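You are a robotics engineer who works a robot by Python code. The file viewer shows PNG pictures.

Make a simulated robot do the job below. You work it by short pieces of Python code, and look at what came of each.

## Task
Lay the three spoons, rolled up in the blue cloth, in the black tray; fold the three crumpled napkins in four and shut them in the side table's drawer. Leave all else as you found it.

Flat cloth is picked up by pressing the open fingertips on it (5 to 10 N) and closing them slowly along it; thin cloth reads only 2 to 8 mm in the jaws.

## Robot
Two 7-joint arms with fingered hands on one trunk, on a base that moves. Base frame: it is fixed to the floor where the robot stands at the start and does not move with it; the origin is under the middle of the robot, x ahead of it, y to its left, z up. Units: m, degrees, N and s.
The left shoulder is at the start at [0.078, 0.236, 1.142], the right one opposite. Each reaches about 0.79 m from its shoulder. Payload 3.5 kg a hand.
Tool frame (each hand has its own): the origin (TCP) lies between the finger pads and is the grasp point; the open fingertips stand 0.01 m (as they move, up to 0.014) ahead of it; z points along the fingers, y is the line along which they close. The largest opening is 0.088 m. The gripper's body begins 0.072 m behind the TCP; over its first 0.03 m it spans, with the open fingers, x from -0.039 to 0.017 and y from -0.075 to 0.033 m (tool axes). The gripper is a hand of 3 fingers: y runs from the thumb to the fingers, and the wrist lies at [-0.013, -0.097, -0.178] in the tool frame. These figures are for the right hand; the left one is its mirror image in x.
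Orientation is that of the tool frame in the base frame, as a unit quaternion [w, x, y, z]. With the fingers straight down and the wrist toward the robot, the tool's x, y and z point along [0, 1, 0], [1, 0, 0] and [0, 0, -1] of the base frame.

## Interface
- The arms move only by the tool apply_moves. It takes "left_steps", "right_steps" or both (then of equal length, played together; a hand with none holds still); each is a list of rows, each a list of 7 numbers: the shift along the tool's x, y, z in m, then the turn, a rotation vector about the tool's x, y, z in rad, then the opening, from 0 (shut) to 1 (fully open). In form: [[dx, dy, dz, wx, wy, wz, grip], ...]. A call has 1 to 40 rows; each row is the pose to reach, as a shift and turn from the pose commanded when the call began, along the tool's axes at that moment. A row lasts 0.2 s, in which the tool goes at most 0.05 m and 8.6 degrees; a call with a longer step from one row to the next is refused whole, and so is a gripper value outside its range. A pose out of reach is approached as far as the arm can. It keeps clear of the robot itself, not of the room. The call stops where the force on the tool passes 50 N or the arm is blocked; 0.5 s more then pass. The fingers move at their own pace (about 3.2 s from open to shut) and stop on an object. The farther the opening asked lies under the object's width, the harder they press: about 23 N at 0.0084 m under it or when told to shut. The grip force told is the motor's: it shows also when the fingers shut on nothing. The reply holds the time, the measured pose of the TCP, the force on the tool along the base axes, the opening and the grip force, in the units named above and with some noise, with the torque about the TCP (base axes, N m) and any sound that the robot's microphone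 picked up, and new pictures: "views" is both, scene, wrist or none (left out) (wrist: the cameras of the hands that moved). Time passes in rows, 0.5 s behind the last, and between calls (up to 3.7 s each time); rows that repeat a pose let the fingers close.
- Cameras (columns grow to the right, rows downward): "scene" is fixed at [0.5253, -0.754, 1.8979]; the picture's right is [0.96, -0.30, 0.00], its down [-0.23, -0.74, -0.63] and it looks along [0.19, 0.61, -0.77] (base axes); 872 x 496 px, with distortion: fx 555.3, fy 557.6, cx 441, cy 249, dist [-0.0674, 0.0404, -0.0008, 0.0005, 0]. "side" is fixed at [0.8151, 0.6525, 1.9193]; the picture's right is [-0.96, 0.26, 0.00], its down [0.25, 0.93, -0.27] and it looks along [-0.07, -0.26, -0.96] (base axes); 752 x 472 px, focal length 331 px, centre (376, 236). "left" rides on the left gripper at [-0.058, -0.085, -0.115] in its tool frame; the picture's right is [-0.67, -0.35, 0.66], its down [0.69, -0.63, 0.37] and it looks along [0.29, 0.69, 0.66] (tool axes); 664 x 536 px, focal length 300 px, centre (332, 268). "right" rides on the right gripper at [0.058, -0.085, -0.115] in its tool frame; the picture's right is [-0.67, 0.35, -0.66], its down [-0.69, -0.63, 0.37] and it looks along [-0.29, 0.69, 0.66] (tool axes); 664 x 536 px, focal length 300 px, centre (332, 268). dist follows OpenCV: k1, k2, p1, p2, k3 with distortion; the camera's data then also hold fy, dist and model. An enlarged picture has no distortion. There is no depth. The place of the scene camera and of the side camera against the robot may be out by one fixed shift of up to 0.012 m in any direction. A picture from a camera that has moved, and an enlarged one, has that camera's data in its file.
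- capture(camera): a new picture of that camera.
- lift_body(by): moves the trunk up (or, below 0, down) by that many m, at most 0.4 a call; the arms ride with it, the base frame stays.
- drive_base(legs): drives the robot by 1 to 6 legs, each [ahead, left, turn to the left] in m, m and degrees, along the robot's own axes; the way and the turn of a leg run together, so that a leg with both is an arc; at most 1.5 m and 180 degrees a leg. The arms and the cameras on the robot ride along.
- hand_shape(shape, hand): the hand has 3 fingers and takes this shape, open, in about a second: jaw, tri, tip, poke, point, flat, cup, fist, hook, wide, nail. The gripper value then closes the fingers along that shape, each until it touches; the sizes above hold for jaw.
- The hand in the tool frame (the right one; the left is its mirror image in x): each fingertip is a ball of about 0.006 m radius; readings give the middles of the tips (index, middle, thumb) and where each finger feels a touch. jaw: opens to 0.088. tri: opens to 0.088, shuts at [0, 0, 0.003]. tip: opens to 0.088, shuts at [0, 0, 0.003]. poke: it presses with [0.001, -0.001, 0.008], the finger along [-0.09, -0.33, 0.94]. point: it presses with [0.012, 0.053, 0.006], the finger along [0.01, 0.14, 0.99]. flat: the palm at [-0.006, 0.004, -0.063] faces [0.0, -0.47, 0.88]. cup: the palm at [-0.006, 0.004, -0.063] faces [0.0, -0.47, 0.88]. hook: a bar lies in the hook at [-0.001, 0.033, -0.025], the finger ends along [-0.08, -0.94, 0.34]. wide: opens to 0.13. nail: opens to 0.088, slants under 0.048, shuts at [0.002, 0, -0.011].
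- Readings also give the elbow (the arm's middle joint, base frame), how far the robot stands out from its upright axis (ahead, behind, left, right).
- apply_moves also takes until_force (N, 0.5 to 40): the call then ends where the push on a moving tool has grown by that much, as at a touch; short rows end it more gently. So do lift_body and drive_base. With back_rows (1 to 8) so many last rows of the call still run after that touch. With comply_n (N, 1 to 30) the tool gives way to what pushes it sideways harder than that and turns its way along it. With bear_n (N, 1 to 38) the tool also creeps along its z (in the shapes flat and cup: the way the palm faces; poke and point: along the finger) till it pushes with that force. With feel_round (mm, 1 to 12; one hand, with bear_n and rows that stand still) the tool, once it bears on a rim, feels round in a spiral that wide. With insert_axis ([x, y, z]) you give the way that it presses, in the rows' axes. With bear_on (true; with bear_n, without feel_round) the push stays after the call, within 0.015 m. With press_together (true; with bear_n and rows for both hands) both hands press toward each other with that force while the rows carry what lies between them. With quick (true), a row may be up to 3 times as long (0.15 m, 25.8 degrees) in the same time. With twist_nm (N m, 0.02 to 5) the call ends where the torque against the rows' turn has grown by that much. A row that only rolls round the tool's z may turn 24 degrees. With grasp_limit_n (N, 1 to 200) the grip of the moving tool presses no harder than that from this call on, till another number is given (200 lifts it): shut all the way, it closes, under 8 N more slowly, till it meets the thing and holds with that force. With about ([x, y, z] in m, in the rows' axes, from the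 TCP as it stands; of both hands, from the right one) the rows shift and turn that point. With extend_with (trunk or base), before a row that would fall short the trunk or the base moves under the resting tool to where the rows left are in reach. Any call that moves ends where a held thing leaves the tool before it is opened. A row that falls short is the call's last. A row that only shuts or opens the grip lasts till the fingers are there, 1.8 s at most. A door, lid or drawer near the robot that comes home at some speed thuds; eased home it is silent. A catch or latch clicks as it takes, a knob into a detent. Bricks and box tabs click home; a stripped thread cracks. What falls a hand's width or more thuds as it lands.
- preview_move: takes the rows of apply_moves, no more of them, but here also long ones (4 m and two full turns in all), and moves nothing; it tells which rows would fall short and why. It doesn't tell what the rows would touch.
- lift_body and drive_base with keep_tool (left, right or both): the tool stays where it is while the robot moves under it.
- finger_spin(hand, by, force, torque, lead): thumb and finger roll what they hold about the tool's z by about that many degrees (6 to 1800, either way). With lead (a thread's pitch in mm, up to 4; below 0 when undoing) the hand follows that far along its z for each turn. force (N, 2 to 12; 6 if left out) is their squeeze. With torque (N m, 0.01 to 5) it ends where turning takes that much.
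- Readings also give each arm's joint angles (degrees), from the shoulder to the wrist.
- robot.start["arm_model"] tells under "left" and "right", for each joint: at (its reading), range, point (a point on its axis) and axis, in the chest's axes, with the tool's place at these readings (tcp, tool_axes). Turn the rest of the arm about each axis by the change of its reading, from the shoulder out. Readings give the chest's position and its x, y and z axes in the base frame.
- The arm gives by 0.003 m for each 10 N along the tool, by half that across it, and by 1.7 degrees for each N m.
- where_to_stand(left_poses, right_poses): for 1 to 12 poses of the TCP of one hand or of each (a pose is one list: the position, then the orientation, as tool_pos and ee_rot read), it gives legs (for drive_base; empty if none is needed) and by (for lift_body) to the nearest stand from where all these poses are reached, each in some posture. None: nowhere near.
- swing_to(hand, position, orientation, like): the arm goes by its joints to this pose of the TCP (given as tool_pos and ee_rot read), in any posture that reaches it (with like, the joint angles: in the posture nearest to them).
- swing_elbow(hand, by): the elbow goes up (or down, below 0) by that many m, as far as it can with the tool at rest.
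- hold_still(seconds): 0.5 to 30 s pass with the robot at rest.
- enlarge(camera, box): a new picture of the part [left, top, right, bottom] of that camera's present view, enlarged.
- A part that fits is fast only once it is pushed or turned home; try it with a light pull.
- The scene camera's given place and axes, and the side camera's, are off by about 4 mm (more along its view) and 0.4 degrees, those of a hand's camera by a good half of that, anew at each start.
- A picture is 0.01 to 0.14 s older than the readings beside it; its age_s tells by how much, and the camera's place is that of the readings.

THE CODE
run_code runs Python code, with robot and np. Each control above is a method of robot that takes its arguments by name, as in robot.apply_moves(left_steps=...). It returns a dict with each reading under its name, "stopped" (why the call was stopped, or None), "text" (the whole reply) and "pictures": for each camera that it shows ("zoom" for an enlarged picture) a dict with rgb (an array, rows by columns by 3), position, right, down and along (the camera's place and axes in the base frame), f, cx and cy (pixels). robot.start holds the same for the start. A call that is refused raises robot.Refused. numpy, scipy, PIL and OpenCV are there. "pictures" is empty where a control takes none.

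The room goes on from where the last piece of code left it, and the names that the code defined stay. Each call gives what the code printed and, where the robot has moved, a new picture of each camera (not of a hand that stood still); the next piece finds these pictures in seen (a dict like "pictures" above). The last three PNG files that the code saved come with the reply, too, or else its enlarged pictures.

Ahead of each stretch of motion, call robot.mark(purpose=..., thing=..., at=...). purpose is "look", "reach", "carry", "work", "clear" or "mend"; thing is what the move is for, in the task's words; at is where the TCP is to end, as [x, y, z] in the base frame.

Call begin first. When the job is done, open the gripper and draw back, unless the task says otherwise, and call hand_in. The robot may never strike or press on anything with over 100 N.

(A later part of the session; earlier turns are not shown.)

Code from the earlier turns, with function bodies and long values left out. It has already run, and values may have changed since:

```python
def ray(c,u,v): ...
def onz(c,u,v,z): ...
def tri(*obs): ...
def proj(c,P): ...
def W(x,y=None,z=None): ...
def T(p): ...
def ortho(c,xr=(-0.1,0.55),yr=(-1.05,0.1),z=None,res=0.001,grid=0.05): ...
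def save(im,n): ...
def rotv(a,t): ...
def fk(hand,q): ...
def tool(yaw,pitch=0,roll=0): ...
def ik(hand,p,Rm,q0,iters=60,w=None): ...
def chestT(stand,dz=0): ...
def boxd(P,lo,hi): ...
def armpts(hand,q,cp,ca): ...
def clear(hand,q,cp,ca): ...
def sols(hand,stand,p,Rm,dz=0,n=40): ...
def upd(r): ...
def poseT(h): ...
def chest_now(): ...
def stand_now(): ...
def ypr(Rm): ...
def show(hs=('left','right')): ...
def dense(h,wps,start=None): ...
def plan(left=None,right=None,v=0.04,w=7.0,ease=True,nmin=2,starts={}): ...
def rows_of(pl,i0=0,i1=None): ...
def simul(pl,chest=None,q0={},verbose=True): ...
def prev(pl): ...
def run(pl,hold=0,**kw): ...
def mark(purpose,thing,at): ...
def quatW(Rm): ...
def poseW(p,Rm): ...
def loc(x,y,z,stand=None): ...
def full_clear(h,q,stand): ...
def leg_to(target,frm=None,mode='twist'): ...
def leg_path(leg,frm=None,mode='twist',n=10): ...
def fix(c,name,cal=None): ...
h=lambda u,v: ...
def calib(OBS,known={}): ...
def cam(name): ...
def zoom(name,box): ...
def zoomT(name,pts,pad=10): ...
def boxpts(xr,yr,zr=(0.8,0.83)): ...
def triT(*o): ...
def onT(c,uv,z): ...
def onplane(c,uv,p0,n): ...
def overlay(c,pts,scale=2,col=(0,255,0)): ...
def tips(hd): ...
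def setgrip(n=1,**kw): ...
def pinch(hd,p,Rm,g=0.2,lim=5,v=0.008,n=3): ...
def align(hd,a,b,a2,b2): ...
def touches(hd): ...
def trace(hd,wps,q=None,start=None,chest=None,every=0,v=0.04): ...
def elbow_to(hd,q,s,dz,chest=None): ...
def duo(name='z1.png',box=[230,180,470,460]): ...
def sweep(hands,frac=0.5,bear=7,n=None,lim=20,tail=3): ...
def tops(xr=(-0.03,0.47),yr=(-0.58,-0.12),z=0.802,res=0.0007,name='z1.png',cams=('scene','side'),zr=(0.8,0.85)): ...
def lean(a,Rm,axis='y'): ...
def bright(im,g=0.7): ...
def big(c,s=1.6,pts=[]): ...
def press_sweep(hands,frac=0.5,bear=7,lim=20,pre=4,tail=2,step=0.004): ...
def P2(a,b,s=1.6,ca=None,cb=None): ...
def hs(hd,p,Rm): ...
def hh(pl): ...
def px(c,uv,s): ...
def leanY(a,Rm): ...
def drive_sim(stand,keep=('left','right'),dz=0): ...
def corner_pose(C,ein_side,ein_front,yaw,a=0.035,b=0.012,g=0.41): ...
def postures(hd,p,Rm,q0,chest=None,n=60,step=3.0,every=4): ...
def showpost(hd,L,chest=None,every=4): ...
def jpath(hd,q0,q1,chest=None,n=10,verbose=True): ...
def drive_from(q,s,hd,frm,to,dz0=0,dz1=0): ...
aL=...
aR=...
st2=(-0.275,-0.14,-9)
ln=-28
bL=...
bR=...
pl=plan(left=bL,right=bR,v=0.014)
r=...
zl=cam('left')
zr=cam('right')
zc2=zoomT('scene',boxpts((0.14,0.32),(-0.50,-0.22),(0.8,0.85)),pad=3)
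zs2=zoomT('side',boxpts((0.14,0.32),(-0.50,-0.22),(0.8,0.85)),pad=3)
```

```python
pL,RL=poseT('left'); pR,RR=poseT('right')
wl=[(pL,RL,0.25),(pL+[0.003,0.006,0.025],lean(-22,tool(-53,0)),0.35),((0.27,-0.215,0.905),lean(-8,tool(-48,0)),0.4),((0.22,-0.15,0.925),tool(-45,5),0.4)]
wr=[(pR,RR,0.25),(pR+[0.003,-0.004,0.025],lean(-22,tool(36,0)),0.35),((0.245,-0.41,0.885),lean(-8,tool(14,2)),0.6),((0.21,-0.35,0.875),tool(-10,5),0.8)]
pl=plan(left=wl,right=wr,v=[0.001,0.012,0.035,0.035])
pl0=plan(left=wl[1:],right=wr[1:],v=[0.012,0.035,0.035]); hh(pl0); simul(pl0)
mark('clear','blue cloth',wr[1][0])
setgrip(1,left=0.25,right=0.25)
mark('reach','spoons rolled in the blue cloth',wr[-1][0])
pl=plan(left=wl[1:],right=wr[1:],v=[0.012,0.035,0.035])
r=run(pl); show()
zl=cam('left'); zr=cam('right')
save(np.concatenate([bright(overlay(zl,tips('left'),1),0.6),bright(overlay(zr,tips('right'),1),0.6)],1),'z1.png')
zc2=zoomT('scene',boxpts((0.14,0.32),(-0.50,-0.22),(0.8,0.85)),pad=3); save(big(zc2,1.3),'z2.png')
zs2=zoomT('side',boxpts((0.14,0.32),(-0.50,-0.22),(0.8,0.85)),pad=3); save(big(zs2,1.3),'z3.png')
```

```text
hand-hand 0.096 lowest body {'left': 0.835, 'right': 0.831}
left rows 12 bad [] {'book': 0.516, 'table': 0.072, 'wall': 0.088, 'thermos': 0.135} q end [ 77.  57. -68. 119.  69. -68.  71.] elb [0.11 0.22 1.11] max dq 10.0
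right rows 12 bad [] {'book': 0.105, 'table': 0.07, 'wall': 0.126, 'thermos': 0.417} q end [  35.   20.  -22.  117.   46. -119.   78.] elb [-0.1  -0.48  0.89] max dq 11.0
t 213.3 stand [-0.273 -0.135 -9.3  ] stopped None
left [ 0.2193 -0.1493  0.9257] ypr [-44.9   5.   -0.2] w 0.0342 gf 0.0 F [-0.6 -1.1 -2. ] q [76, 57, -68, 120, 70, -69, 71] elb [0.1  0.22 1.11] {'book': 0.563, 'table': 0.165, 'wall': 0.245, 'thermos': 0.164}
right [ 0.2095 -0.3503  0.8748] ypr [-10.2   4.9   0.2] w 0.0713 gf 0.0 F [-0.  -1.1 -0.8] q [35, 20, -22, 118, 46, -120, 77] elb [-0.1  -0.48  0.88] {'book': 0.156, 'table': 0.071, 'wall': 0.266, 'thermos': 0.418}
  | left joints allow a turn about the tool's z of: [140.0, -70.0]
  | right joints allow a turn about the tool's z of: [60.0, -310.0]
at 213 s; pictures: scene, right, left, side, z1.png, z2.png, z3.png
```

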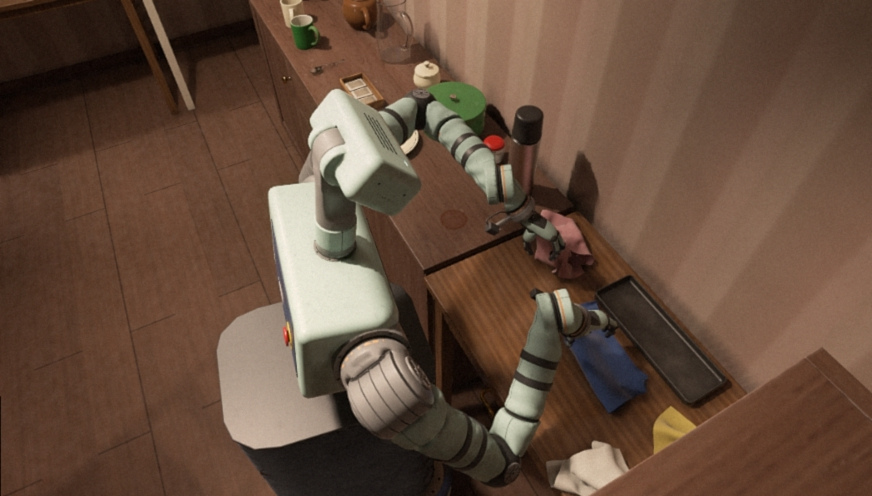

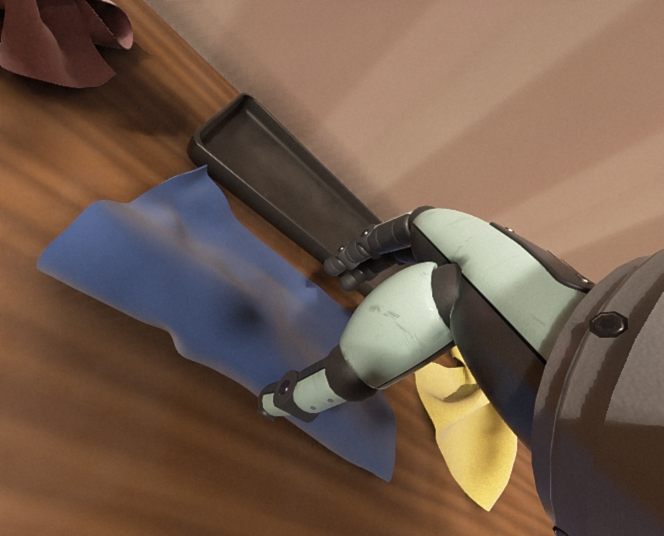

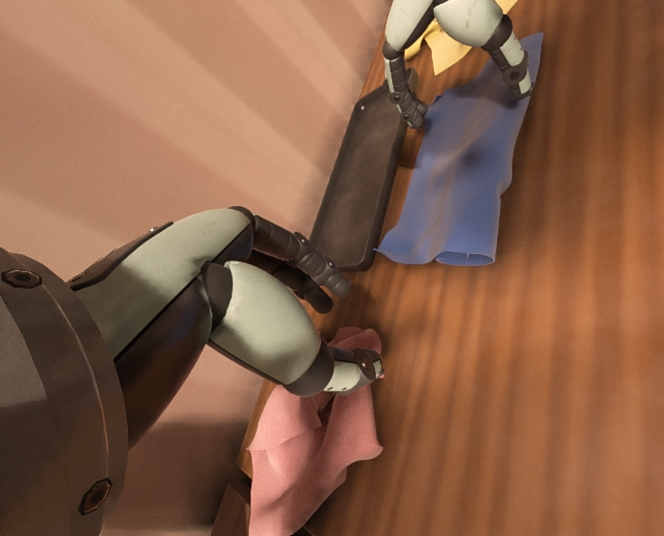

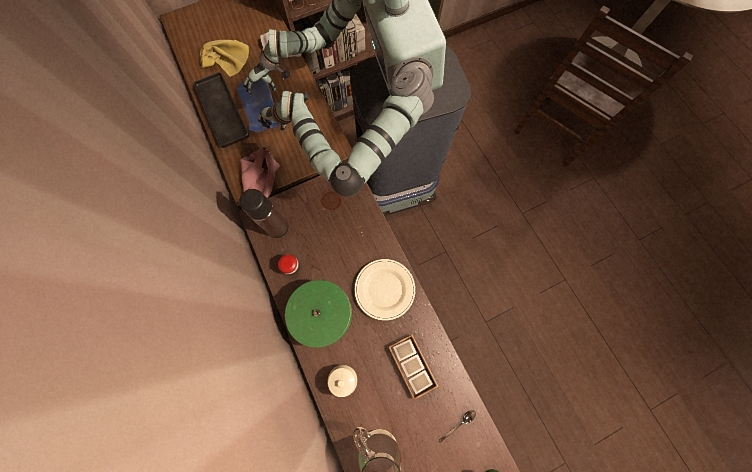

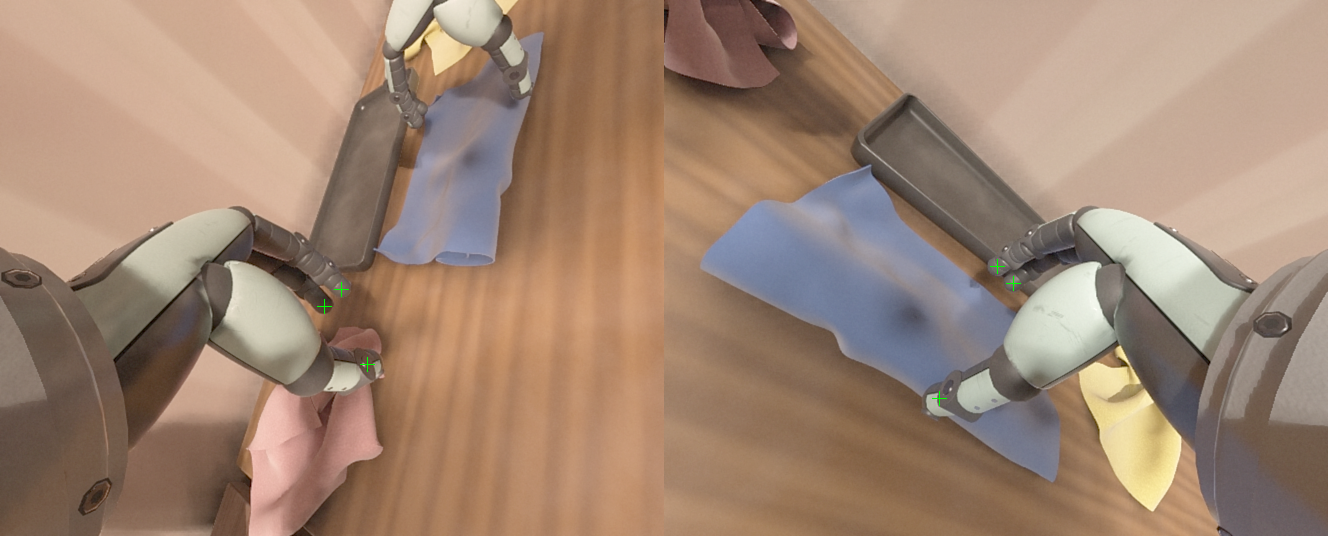

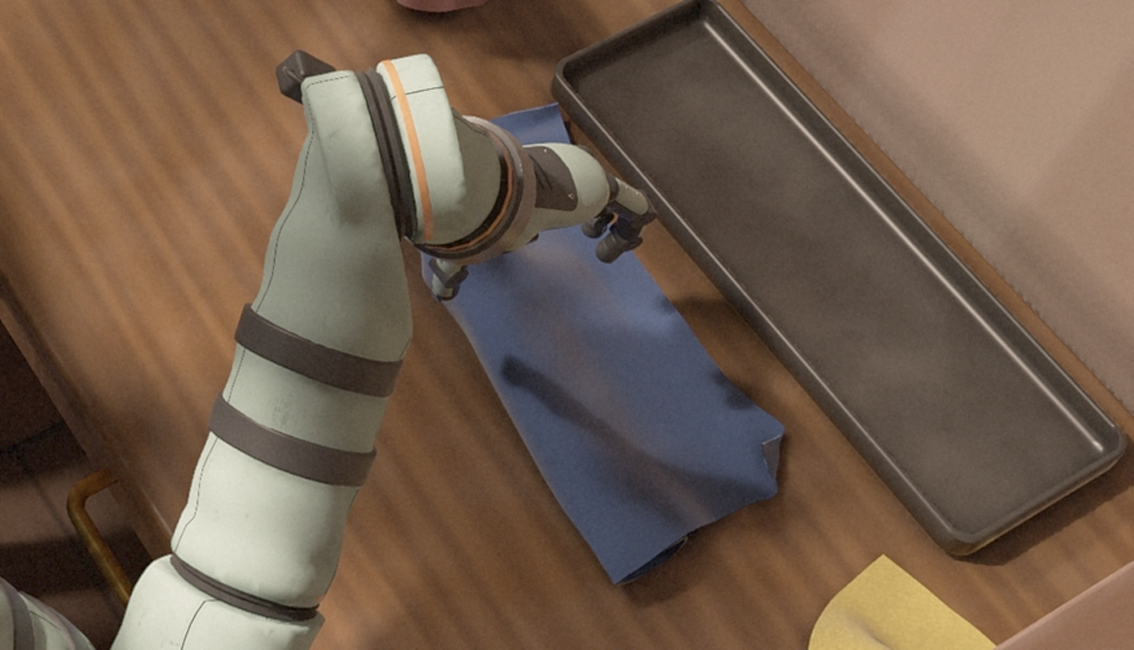

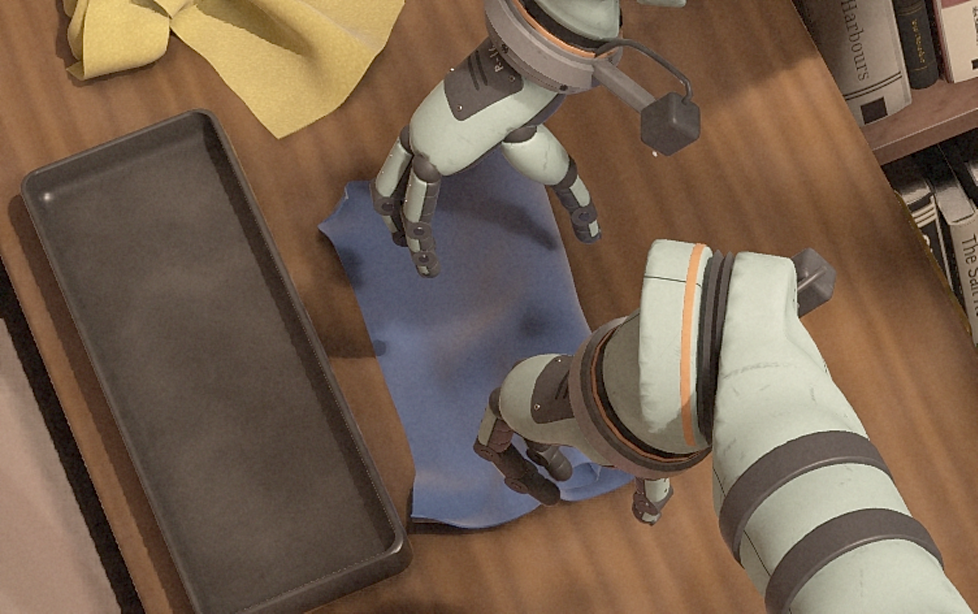

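```python
a=zoom('left',[370,130,560,290]); b=zoom('right',[20,150,420,500])
save(bright(overlay(a,[],1.4),0.7),'z1.png'); save(bright(overlay(b,tips('right'),1.4),0.8),'z2.png')
save(np.concatenate([ortho(c,(0.14,0.33),(-0.51,-0.21),z=0.812,res=0.0005) for c in (zc2,zs2,b)],1),'z3.png')
```

```text
at 213 s; pictures: z1.png, z2.png, z3.png
```

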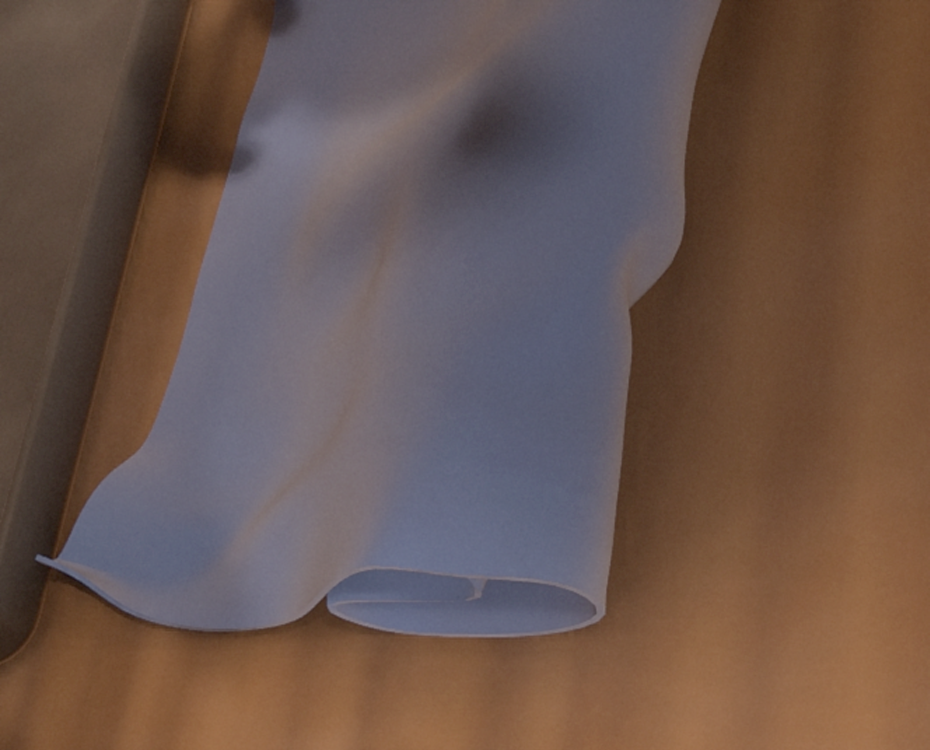

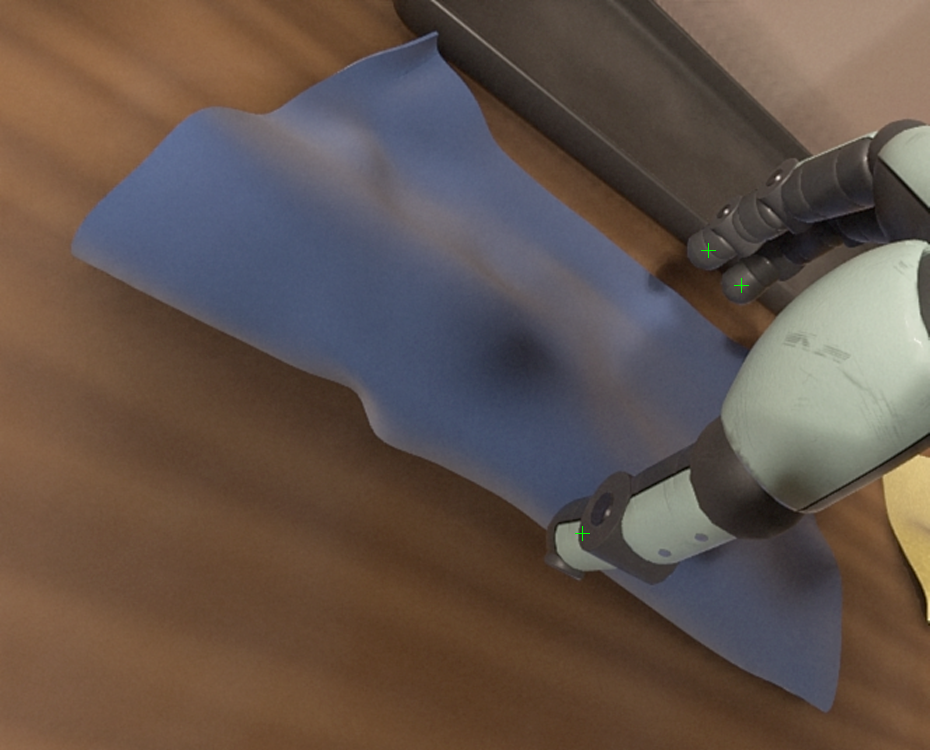

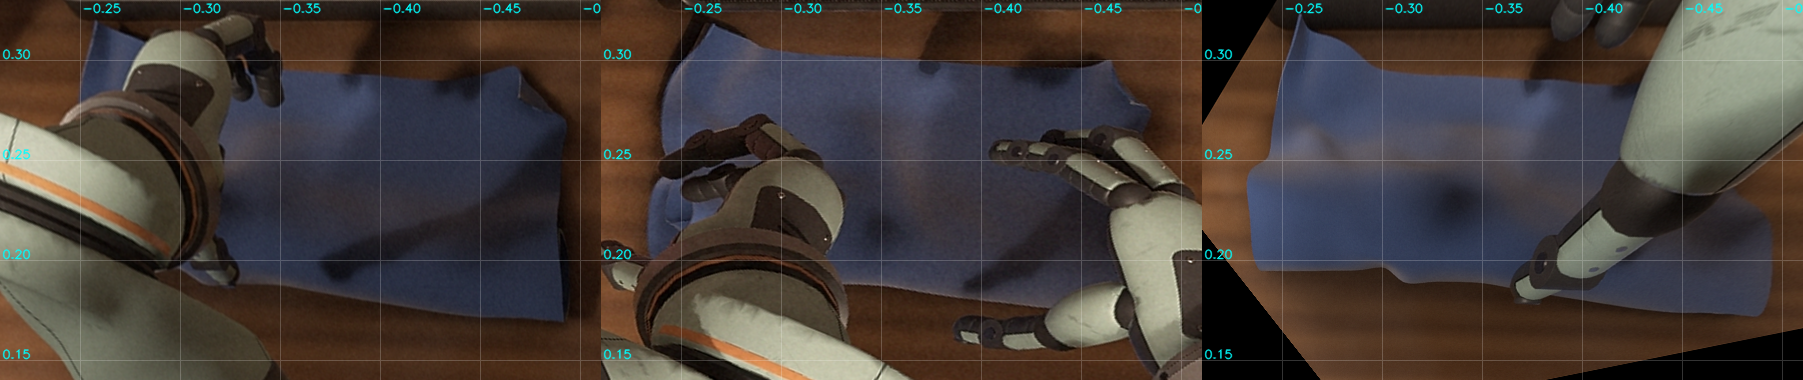

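```python
zt=zoomT('scene',boxpts((0.32,0.45),(-0.57,-0.23),(0.8,0.82)),pad=3); zt2=zoomT('side',boxpts((0.32,0.45),(-0.57,-0.23),(0.8,0.82)),pad=3)
save(np.concatenate([ortho(c,(0.30,0.47),(-0.59,-0.21),z=0.82,res=0.0005) for c in (zt,zt2)],1),'z1.png')
for ly,lr,yl,yr_ in ((12,-12,-12,-5),(15,-10,-15,-5),(18,-8,-15,-8),(15,-15,-12,-3)):
    RL=leanY(ly,tool(yl,3)); RR=leanY(lr,tool(yr_,3)); RL2=leanY(ly,tool(yl+6,10)); RR2=leanY(lr,tool(yr_+6,10))
    wl=[((0.217,-0.25,0.885),leanY(ly*.7,tool(-25,4)),0.7),((0.2165,-0.30,0.86),RL,0.8),((0.2165,-0.302,0.8125),RL,0.8),((0.23,-0.305,0.89),RL,0.4),((0.385,-0.335,0.82),RL2,0.4)]
    wr=[((0.205,-0.41,0.872),leanY(lr*.8,tool(yr_,4)),0.75),((0.2,-0.425,0.86),RR,0.7),((0.2,-0.425,0.8125),RR,0.7),((0.215,-0.428,0.89),RR,0.1),((0.385,-0.459,0.82),RR2,0.1)]
    pl=plan(left=wl,right=wr); print(ly,lr,yl,yr_); hh(pl); simul(pl)
```

```text
12 -12 -12 -5
hand-hand 0.02 lowest body {'left': 0.823, 'right': 0.824}
left rows 16 bad [] {'book': 0.38, 'table': 0.051, 'wall': 0.095, 'thermos': 0.146} q end [ 84.  -1. -72.  30.  44. -51.  93.] elb [ 0.08 -0.06  1.05] max dq 19.0
right rows 16 bad [] {'book': 0.092, 'table': 0.051, 'wall': 0.095, 'thermos': 0.417} q end [ 52.  24.  -9.  58.  55. -60.  18.] elb [-0.03 -0.5   0.95] max dq 16.0
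15 -10 -15 -5
hand-hand 0.028 lowest body {'left': 0.822, 'right': 0.824}
left rows 16 bad [] {'book': 0.389, 'table': 0.049, 'wall': 0.095, 'thermos': 0.148} q end [ 81.   3. -71.  36.  41. -48.  93.] elb [ 0.09 -0.04  1.04] max dq 18.0
right rows 16 bad [] {'book': 0.093, 'table': 0.052, 'wall': 0.095, 'thermos': 0.417} q end [ 52.  24. -10.  59.  54. -60.  19.] elb [-0.03 -0.5   0.95] max dq 15.0
18 -8 -15 -8
hand-hand 0.025 lowest body {'left': 0.821, 'right': 0.825}
left rows 16 bad [] {'book': 0.395, 'table': 0.047, 'wall': 0.095, 'thermos': 0.15} q end [ 80.   5. -70.  39.  38. -46.  95.] elb [ 0.1  -0.03  1.03] max dq 18.0
right rows 16 bad [] {'book': 0.1, 'table': 0.053, 'wall': 0.095, 'thermos': 0.417} q end [ 52.  25. -13.  61.  49. -61.  26.] elb [-0.03 -0.5   0.95] max dq 15.0
15 -15 -12 -3
hand-hand 0.035 lowest body {'left': 0.823, 'right': 0.823}
left rows 17 bad [] {'book': 0.385, 'table': 0.049, 'wall': 0.095, 'thermos': 0.148} q end [ 82.   2. -71.  34.  41. -50.  96.] elb [ 0.09 -0.05  1.04] max dq 18.0
right rows 17 bad [] {'book': 0.089, 'table': 0.05, 'wall': 0.095, 'thermos': 0.417} q end [ 52.  24.  -6.  56.  60. -60.  12.] elb [-0.03 -0.49  0.95] max dq 16.0
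at 213 s; pictures: z1.png
```

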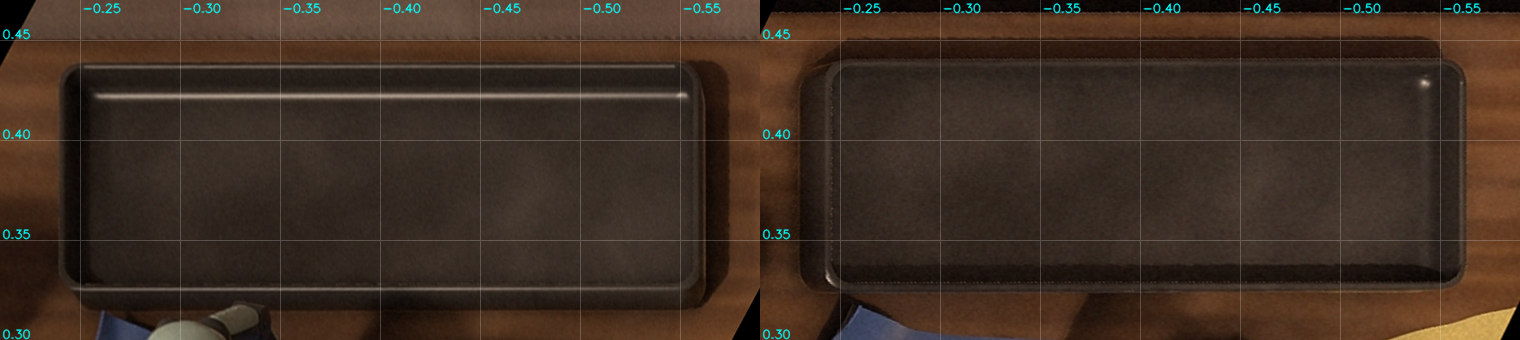

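```python
ly,lr,yl,yr_=15,-13,-11,-5
RL=leanY(ly,tool(yl,3)); RR=leanY(lr,tool(yr_,3))
wl=[((0.217,-0.215,0.90),leanY(ly*.5,tool(-30,4)),0.55),((0.2165,-0.29,0.865),RL,0.76),((0.2165,-0.302,0.84),RL,0.76),((0.2165,-0.302,0.8145),RL,0.76)]
wr=[((0.206,-0.40,0.872),leanY(lr*.7,tool(-7,4)),0.76),((0.202,-0.423,0.86),RR,0.72),((0.202,-0.425,0.84),RR,0.72),((0.202,-0.425,0.8142),RR,0.72)]
pl=plan(left=wl,right=wr,v=[0.04,0.035,0.015,0.008]); hh(pl); simul(pl)
mark('reach','spoons rolled in the blue cloth',wl[-1][0])
r=run(pl); show(); print(tips('left'),tips('right'))
duo('z1.png',[180,150,560,530])
zc2=zoomT('scene',boxpts((0.14,0.32),(-0.50,-0.22),(0.8,0.85)),pad=3); save(big(zc2,1.3),'z2.png')
zs2=zoomT('side',boxpts((0.14,0.32),(-0.50,-0.22),(0.8,0.85)),pad=3); save(big(zs2,1.3),'z3.png')
```

```text
hand-hand 0.03 lowest body {'left': 0.821, 'right': 0.823}
left rows 12 bad [] {'book': 0.384, 'table': 0.048, 'wall': 0.242, 'thermos': 0.147} q end [ 69.  20. -73.  92.  44. -85. 120.] elb [0.1  0.06 1.  ] max dq 10.0
right rows 12 bad [] {'book': 0.097, 'table': 0.051, 'wall': 0.263, 'thermos': 0.417} q end [ 23.  29.  -9. 110.  56. -89.  52.] elb [-0.17 -0.53  0.88] max dq 5.0
t 216.8 stand [-0.273 -0.135 -9.3  ] stopped None
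left [ 0.2171 -0.3027  0.8141] ypr [ -9.8   5.6 -14.5] w 0.0666 gf 0.1 F [-1.2  0.7 -1.5] q [70, 20, -73, 93, 45, -86, 121] elb [0.1  0.06 1.  ] {'book': 0.384, 'table': 0.051, 'wall': 0.254, 'thermos': 0.177}
right [ 0.203  -0.4246  0.8148] ypr [-5.7  1.9 12.8] w 0.0662 gf 0.0 F [-0.9 -0.7 -1.4] q [23, 28, -9, 111, 56, -91, 53] elb [-0.17 -0.53  0.88] {'book': 0.108, 'table': 0.054, 'wall': 0.269, 'thermos': 0.517}
  | left joints allow a turn about the tool's z of: [150.0, -60.0]
  | right joints allow a turn about the tool's z of: [80.0, -270.0]
[array([ 0.2544, -0.3153,  0.8157]), array([ 0.2577, -0.302 ,  0.8121]), array([ 0.177 , -0.2975,  0.8081])] [array([ 0.2413, -0.4223,  0.8138]), array([ 0.2403, -0.4369,  0.8109]), array([ 0.1643, -0.42  ,  0.8111])]
at 217 s; pictures: scene, right, left, side, z1.png, z2.png, z3.png
```

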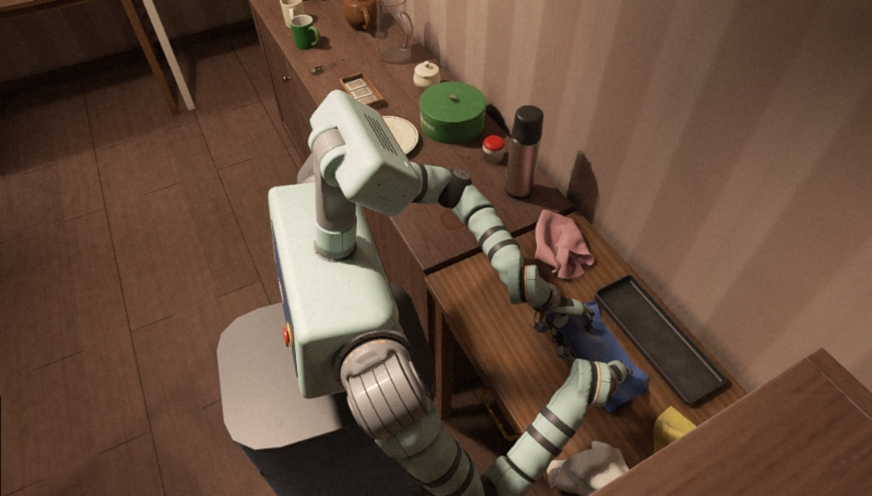

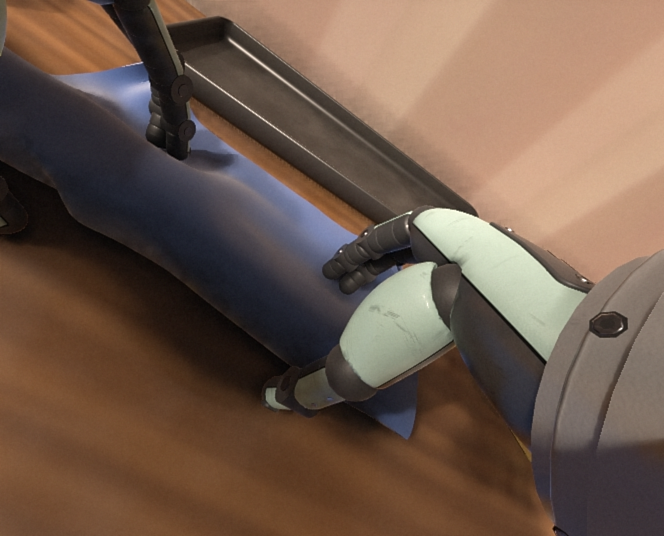

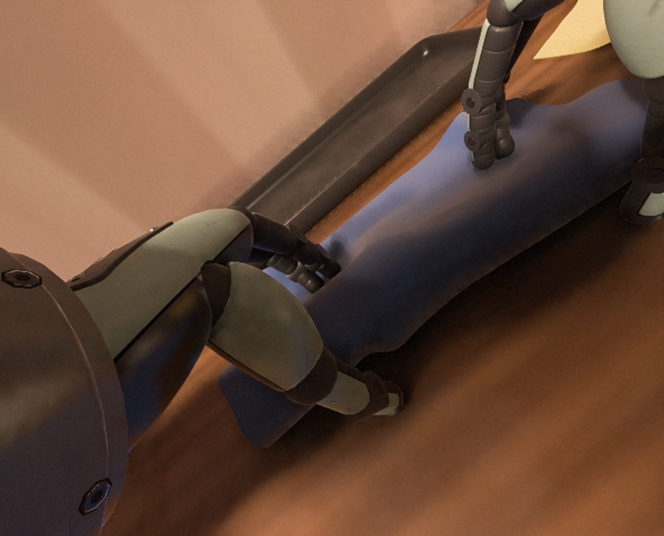

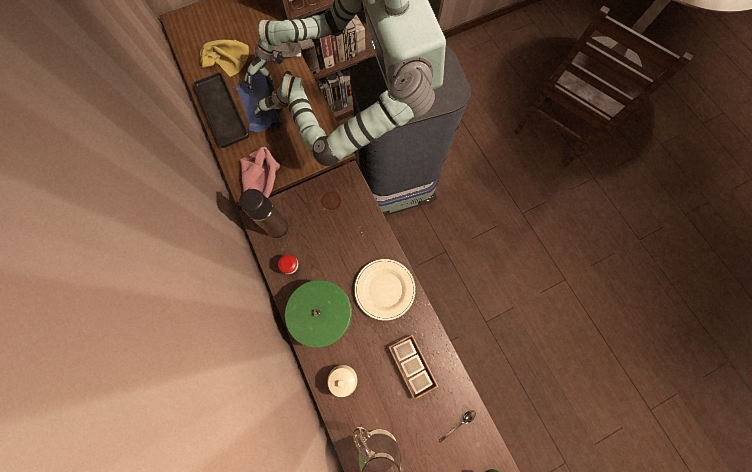

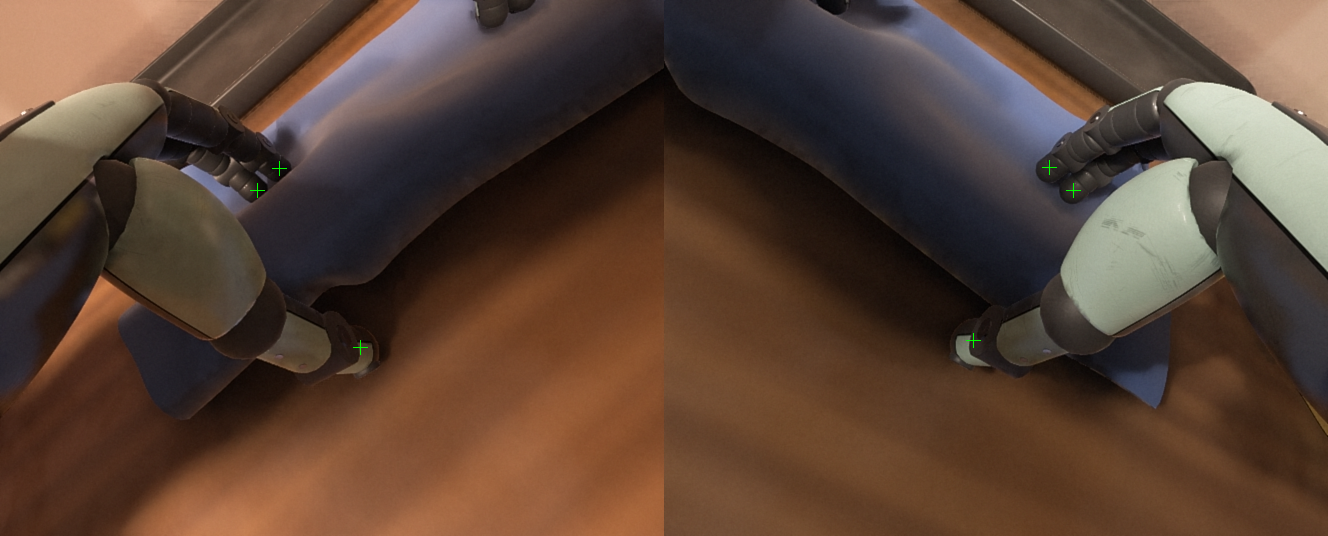

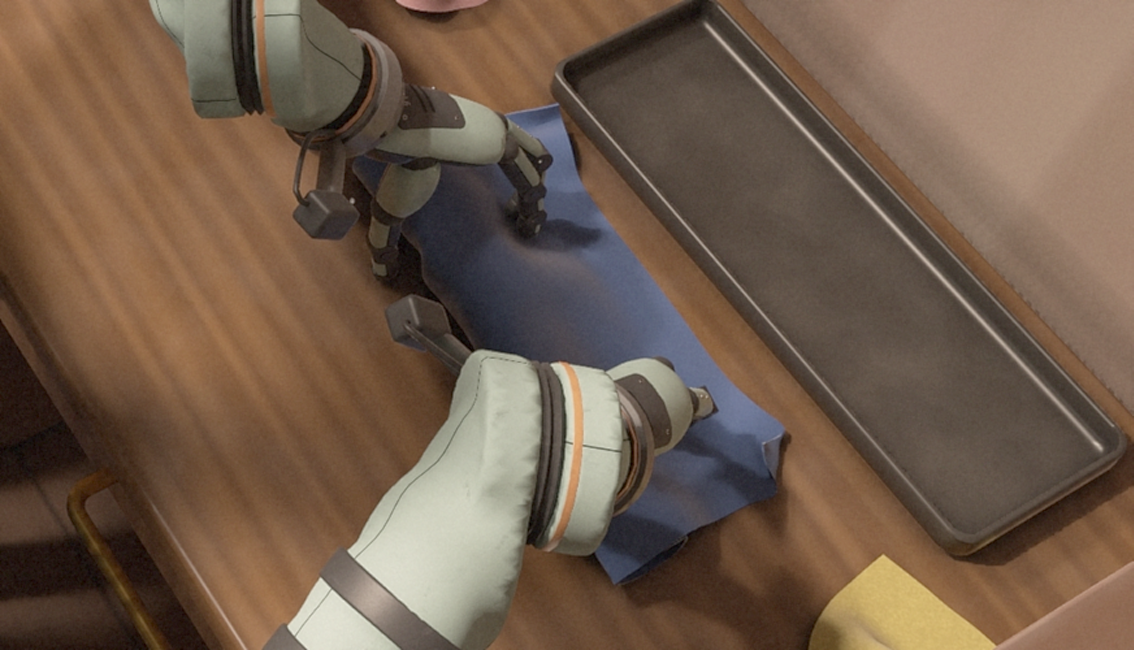

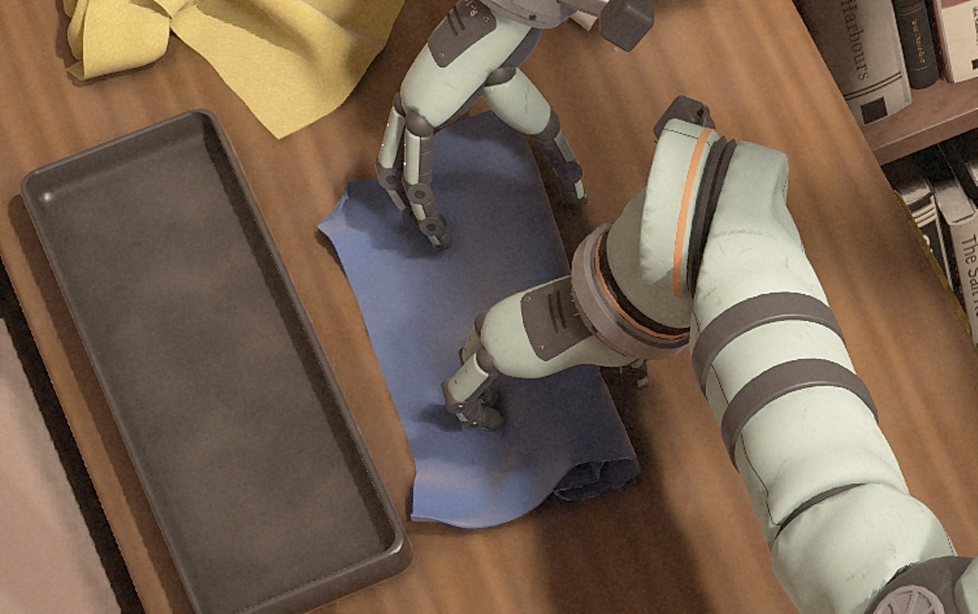

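```python
RL0=leanY(ly,tool(yl,-1)); RR0=leanY(lr,tool(yr_,2))
pl=plan(left=[((0.2165,-0.302,0.8135),RL0,0.70),((0.2165,-0.302,0.8130),RL0,0.40)],right=[((0.2025,-0.425,0.8135),RR0,0.62),((0.2015,-0.425,0.8125),RR0,0.0)],v=[0.0008,0.00015],ease=False)
print(len(pl['left'][0]))
r=run(pl,hold=2,grasp_limit_n=6); show(); print(tips('left'),tips('right'))
duo('z1.png',[180,150,560,530])
zc2=zoomT('scene',boxpts((0.14,0.32),(-0.50,-0.22),(0.8,0.85)),pad=3); save(big(zc2,1.3),'z2.png')
zs2=zoomT('side',boxpts((0.14,0.32),(-0.50,-0.22),(0.8,0.85)),pad=3); save(big(zs2,1.3),'z3.png')
```

```text
13
t 221.6 stand [-0.273 -0.135 -9.3  ] stopped None
left [ 0.2164 -0.3015  0.8133] ypr [-10.7   2.  -14.9] w 0.0371 gf 4.4 F [-0.8 -1.5 -0.4] q [70, 21, -72, 92, 49, -84, 118] elb [0.11 0.06 1.  ] {'book': 0.388, 'table': 0.052, 'wall': 0.249, 'thermos': 0.175}
right [ 0.2016 -0.4247  0.8137] ypr [-5.3  1.1 13.2] w 0.023 gf 5.9 F [-0.6 -0.2  2.3] q [24, 28, -9, 110, 57, -91, 53] elb [-0.17 -0.53  0.88] {'book': 0.107, 'table': 0.054, 'wall': 0.269, 'thermos': 0.519}
  | left joints allow a turn about the tool's z of: [60.0, -70.0]
  | right joints allow a turn about the tool's z of: [80.0, -270.0]
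[array([ 0.2393, -0.3115,  0.8118]), array([ 0.2424, -0.2981,  0.8088]), array([ 0.1939, -0.2968,  0.8103])] [array([ 0.2179, -0.4203,  0.8121]), array([ 0.219 , -0.4345,  0.8092]), array([ 0.1881, -0.4216,  0.812 ])]
at 222 s; pictures: scene, right, left, side, z1.png, z2.png, z3.png
```

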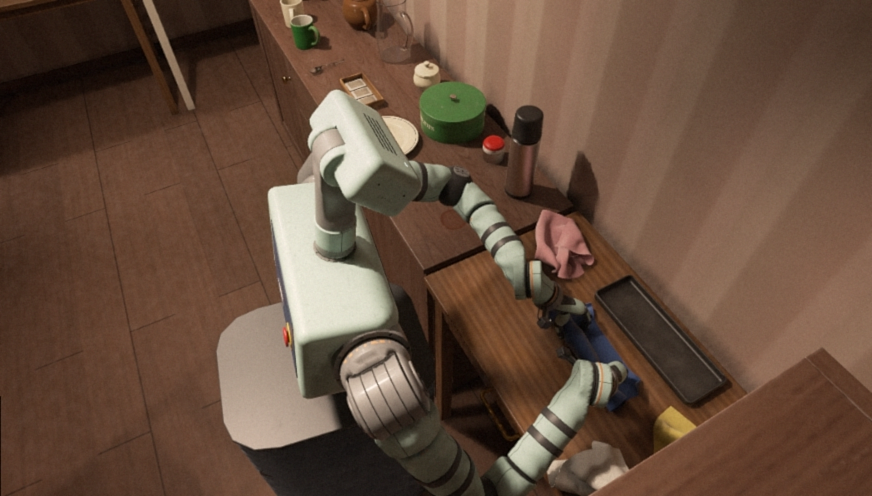

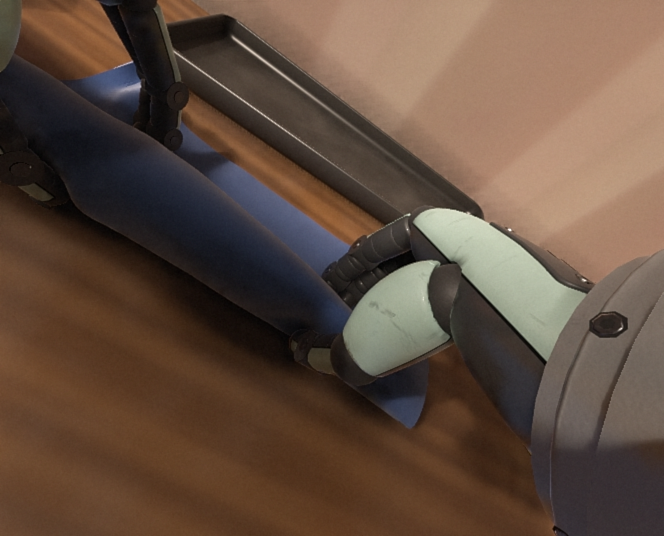

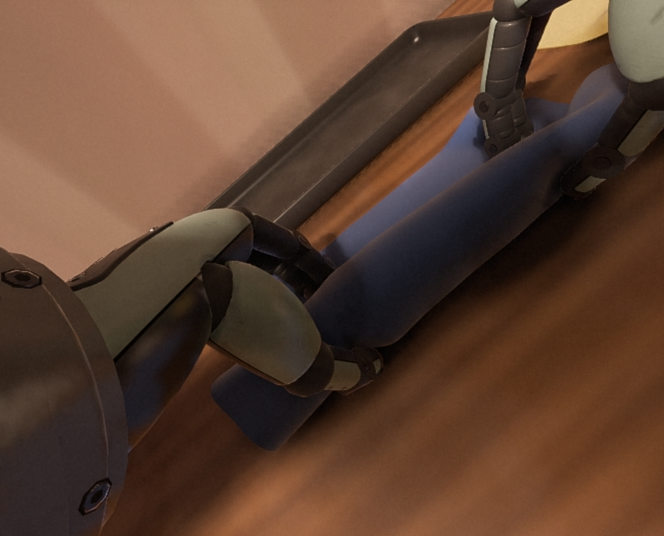

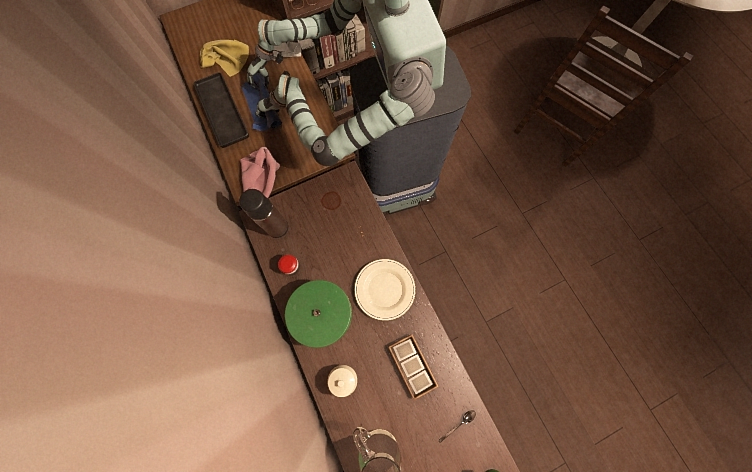

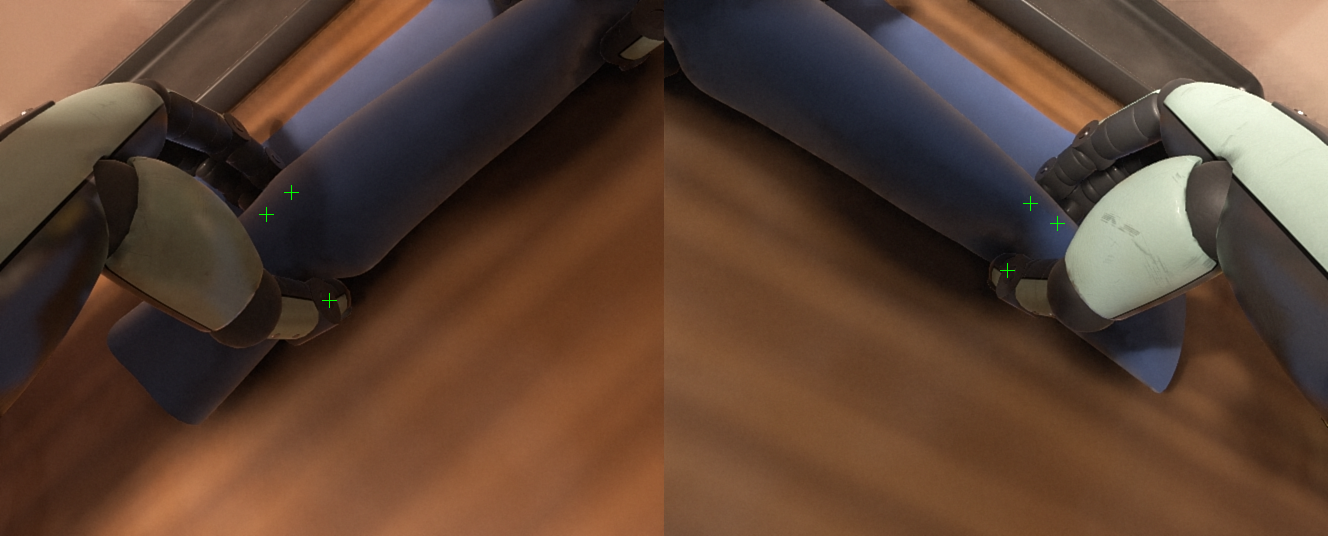

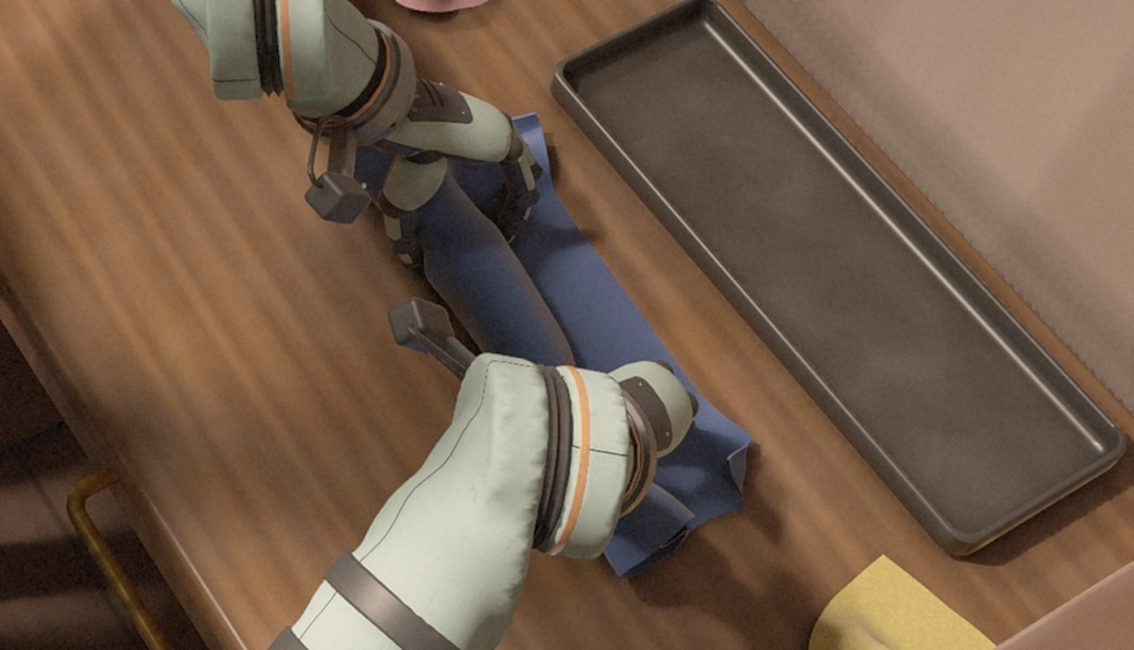

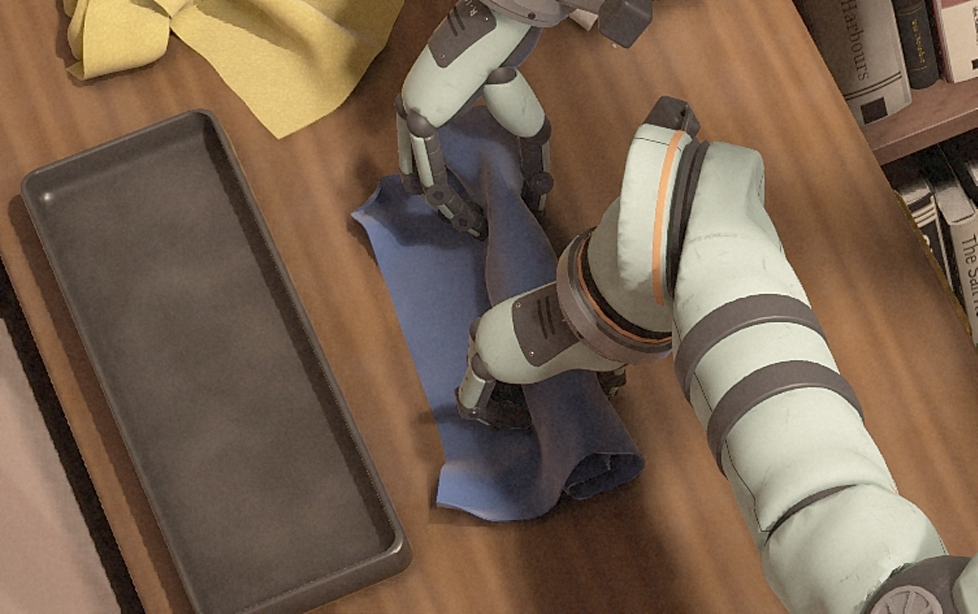

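```python
pL,RL_=poseT('left'); pR,RR_=poseT('right')
wl=[(pL+[0,0,0.004],RL_,0.28),(pL+[0.002,0,0.035],RL_,0.25),(pL+[0.02,-0.006,0.075],leanY(ly,tool(yl+2,3)),0.25)]
wr=[(pR+[0,0,0.004],RR_,0),(pR+[0.003,0,0.035],RR_,0),(pR+[0.025,-0.006,0.075],leanY(lr,tool(yr_+2,5)),0)]
pl=plan(left=wl,right=wr,v=[0.002,0.008,0.013]); hh(pl); simul(pl)
mark('carry','spoons rolled in the blue cloth',(0.39,-0.46,0.82))
r=run(pl); show(); print(tips('left'),tips('right'))
zl=cam('left'); zr=cam('right')
save(np.concatenate([bright(overlay(zl,tips('left'),1),0.6),bright(overlay(zr,tips('right'),1),0.6)],1),'z1.png')
zc2=zoomT('scene',boxpts((0.16,0.32),(-0.50,-0.22),(0.8,0.9)),pad=3); save(big(zc2,1.3),'z2.png')
zs2=zoomT('side',boxpts((0.16,0.32),(-0.50,-0.22),(0.8,0.9)),pad=3); save(big(zs2,1.3),'z3.png')
```

```text
hand-hand 0.029 lowest body {'left': 0.822, 'right': 0.823}
left rows 11 bad [] {'book': 0.385, 'table': 0.049, 'wall': 0.233, 'thermos': 0.165} q end [ 77.  22. -68.  93.  56. -92. 120.] elb [0.12 0.05 1.04] max dq 2.0
right rows 11 bad [] {'book': 0.094, 'table': 0.051, 'wall': 0.246, 'thermos': 0.518} q end [ 32.  31.  -6. 111.  65. -99.  57.] elb [-0.12 -0.54  0.91] max dq 2.0
STOPPED stopped in row 9 (left hand): the held thing left the tool; the commanded pose is now the measured one
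t 223.8 stand [-0.273 -0.135 -9.3  ] stopped stopped in row 9 (left hand): the held thing left the tool; the commanded pose is now the measured one
left [ 0.2248 -0.3035  0.8667] ypr [ -9.6   3.4 -14.5] w 0.0209 gf 0.0 F [-0.  -0.1 -1.6] q [75, 22, -69, 96, 56, -91, 120] elb [0.12 0.06 1.03] {'book': 0.386, 'table': 0.104, 'wall': 0.244, 'thermos': 0.164}
right [ 0.2129 -0.4269  0.8658] ypr [-4.5  2.2 12.7] w 0.004 gf 0.0 F [-1.1 -0.4 -3.1] q [29, 31, -7, 113, 64, -100, 58] elb [-0.14 -0.54  0.9 ] {'book': 0.094, 'table': 0.095, 'wall': 0.26, 'thermos': 0.517}
  | left joints allow a turn about the tool's z of: [60.0, -50.0]
  | right joints allow a turn about the tool's z of: [80.0, -280.0]
  | stopped in row 9 (left hand): the held thing left the tool; the commanded pose is now the measured one
[array([ 0.2397, -0.3122,  0.8647]), array([ 0.243 , -0.2983,  0.8624]), array([ 0.2075, -0.3007,  0.8633])] [array([ 0.2219, -0.4223,  0.8647]), array([ 0.2215, -0.4361,  0.8619]), array([ 0.2062, -0.4255,  0.8625])]
at 224 s; pictures: scene, right, left, side, z1.png, z2.png, z3.png
```

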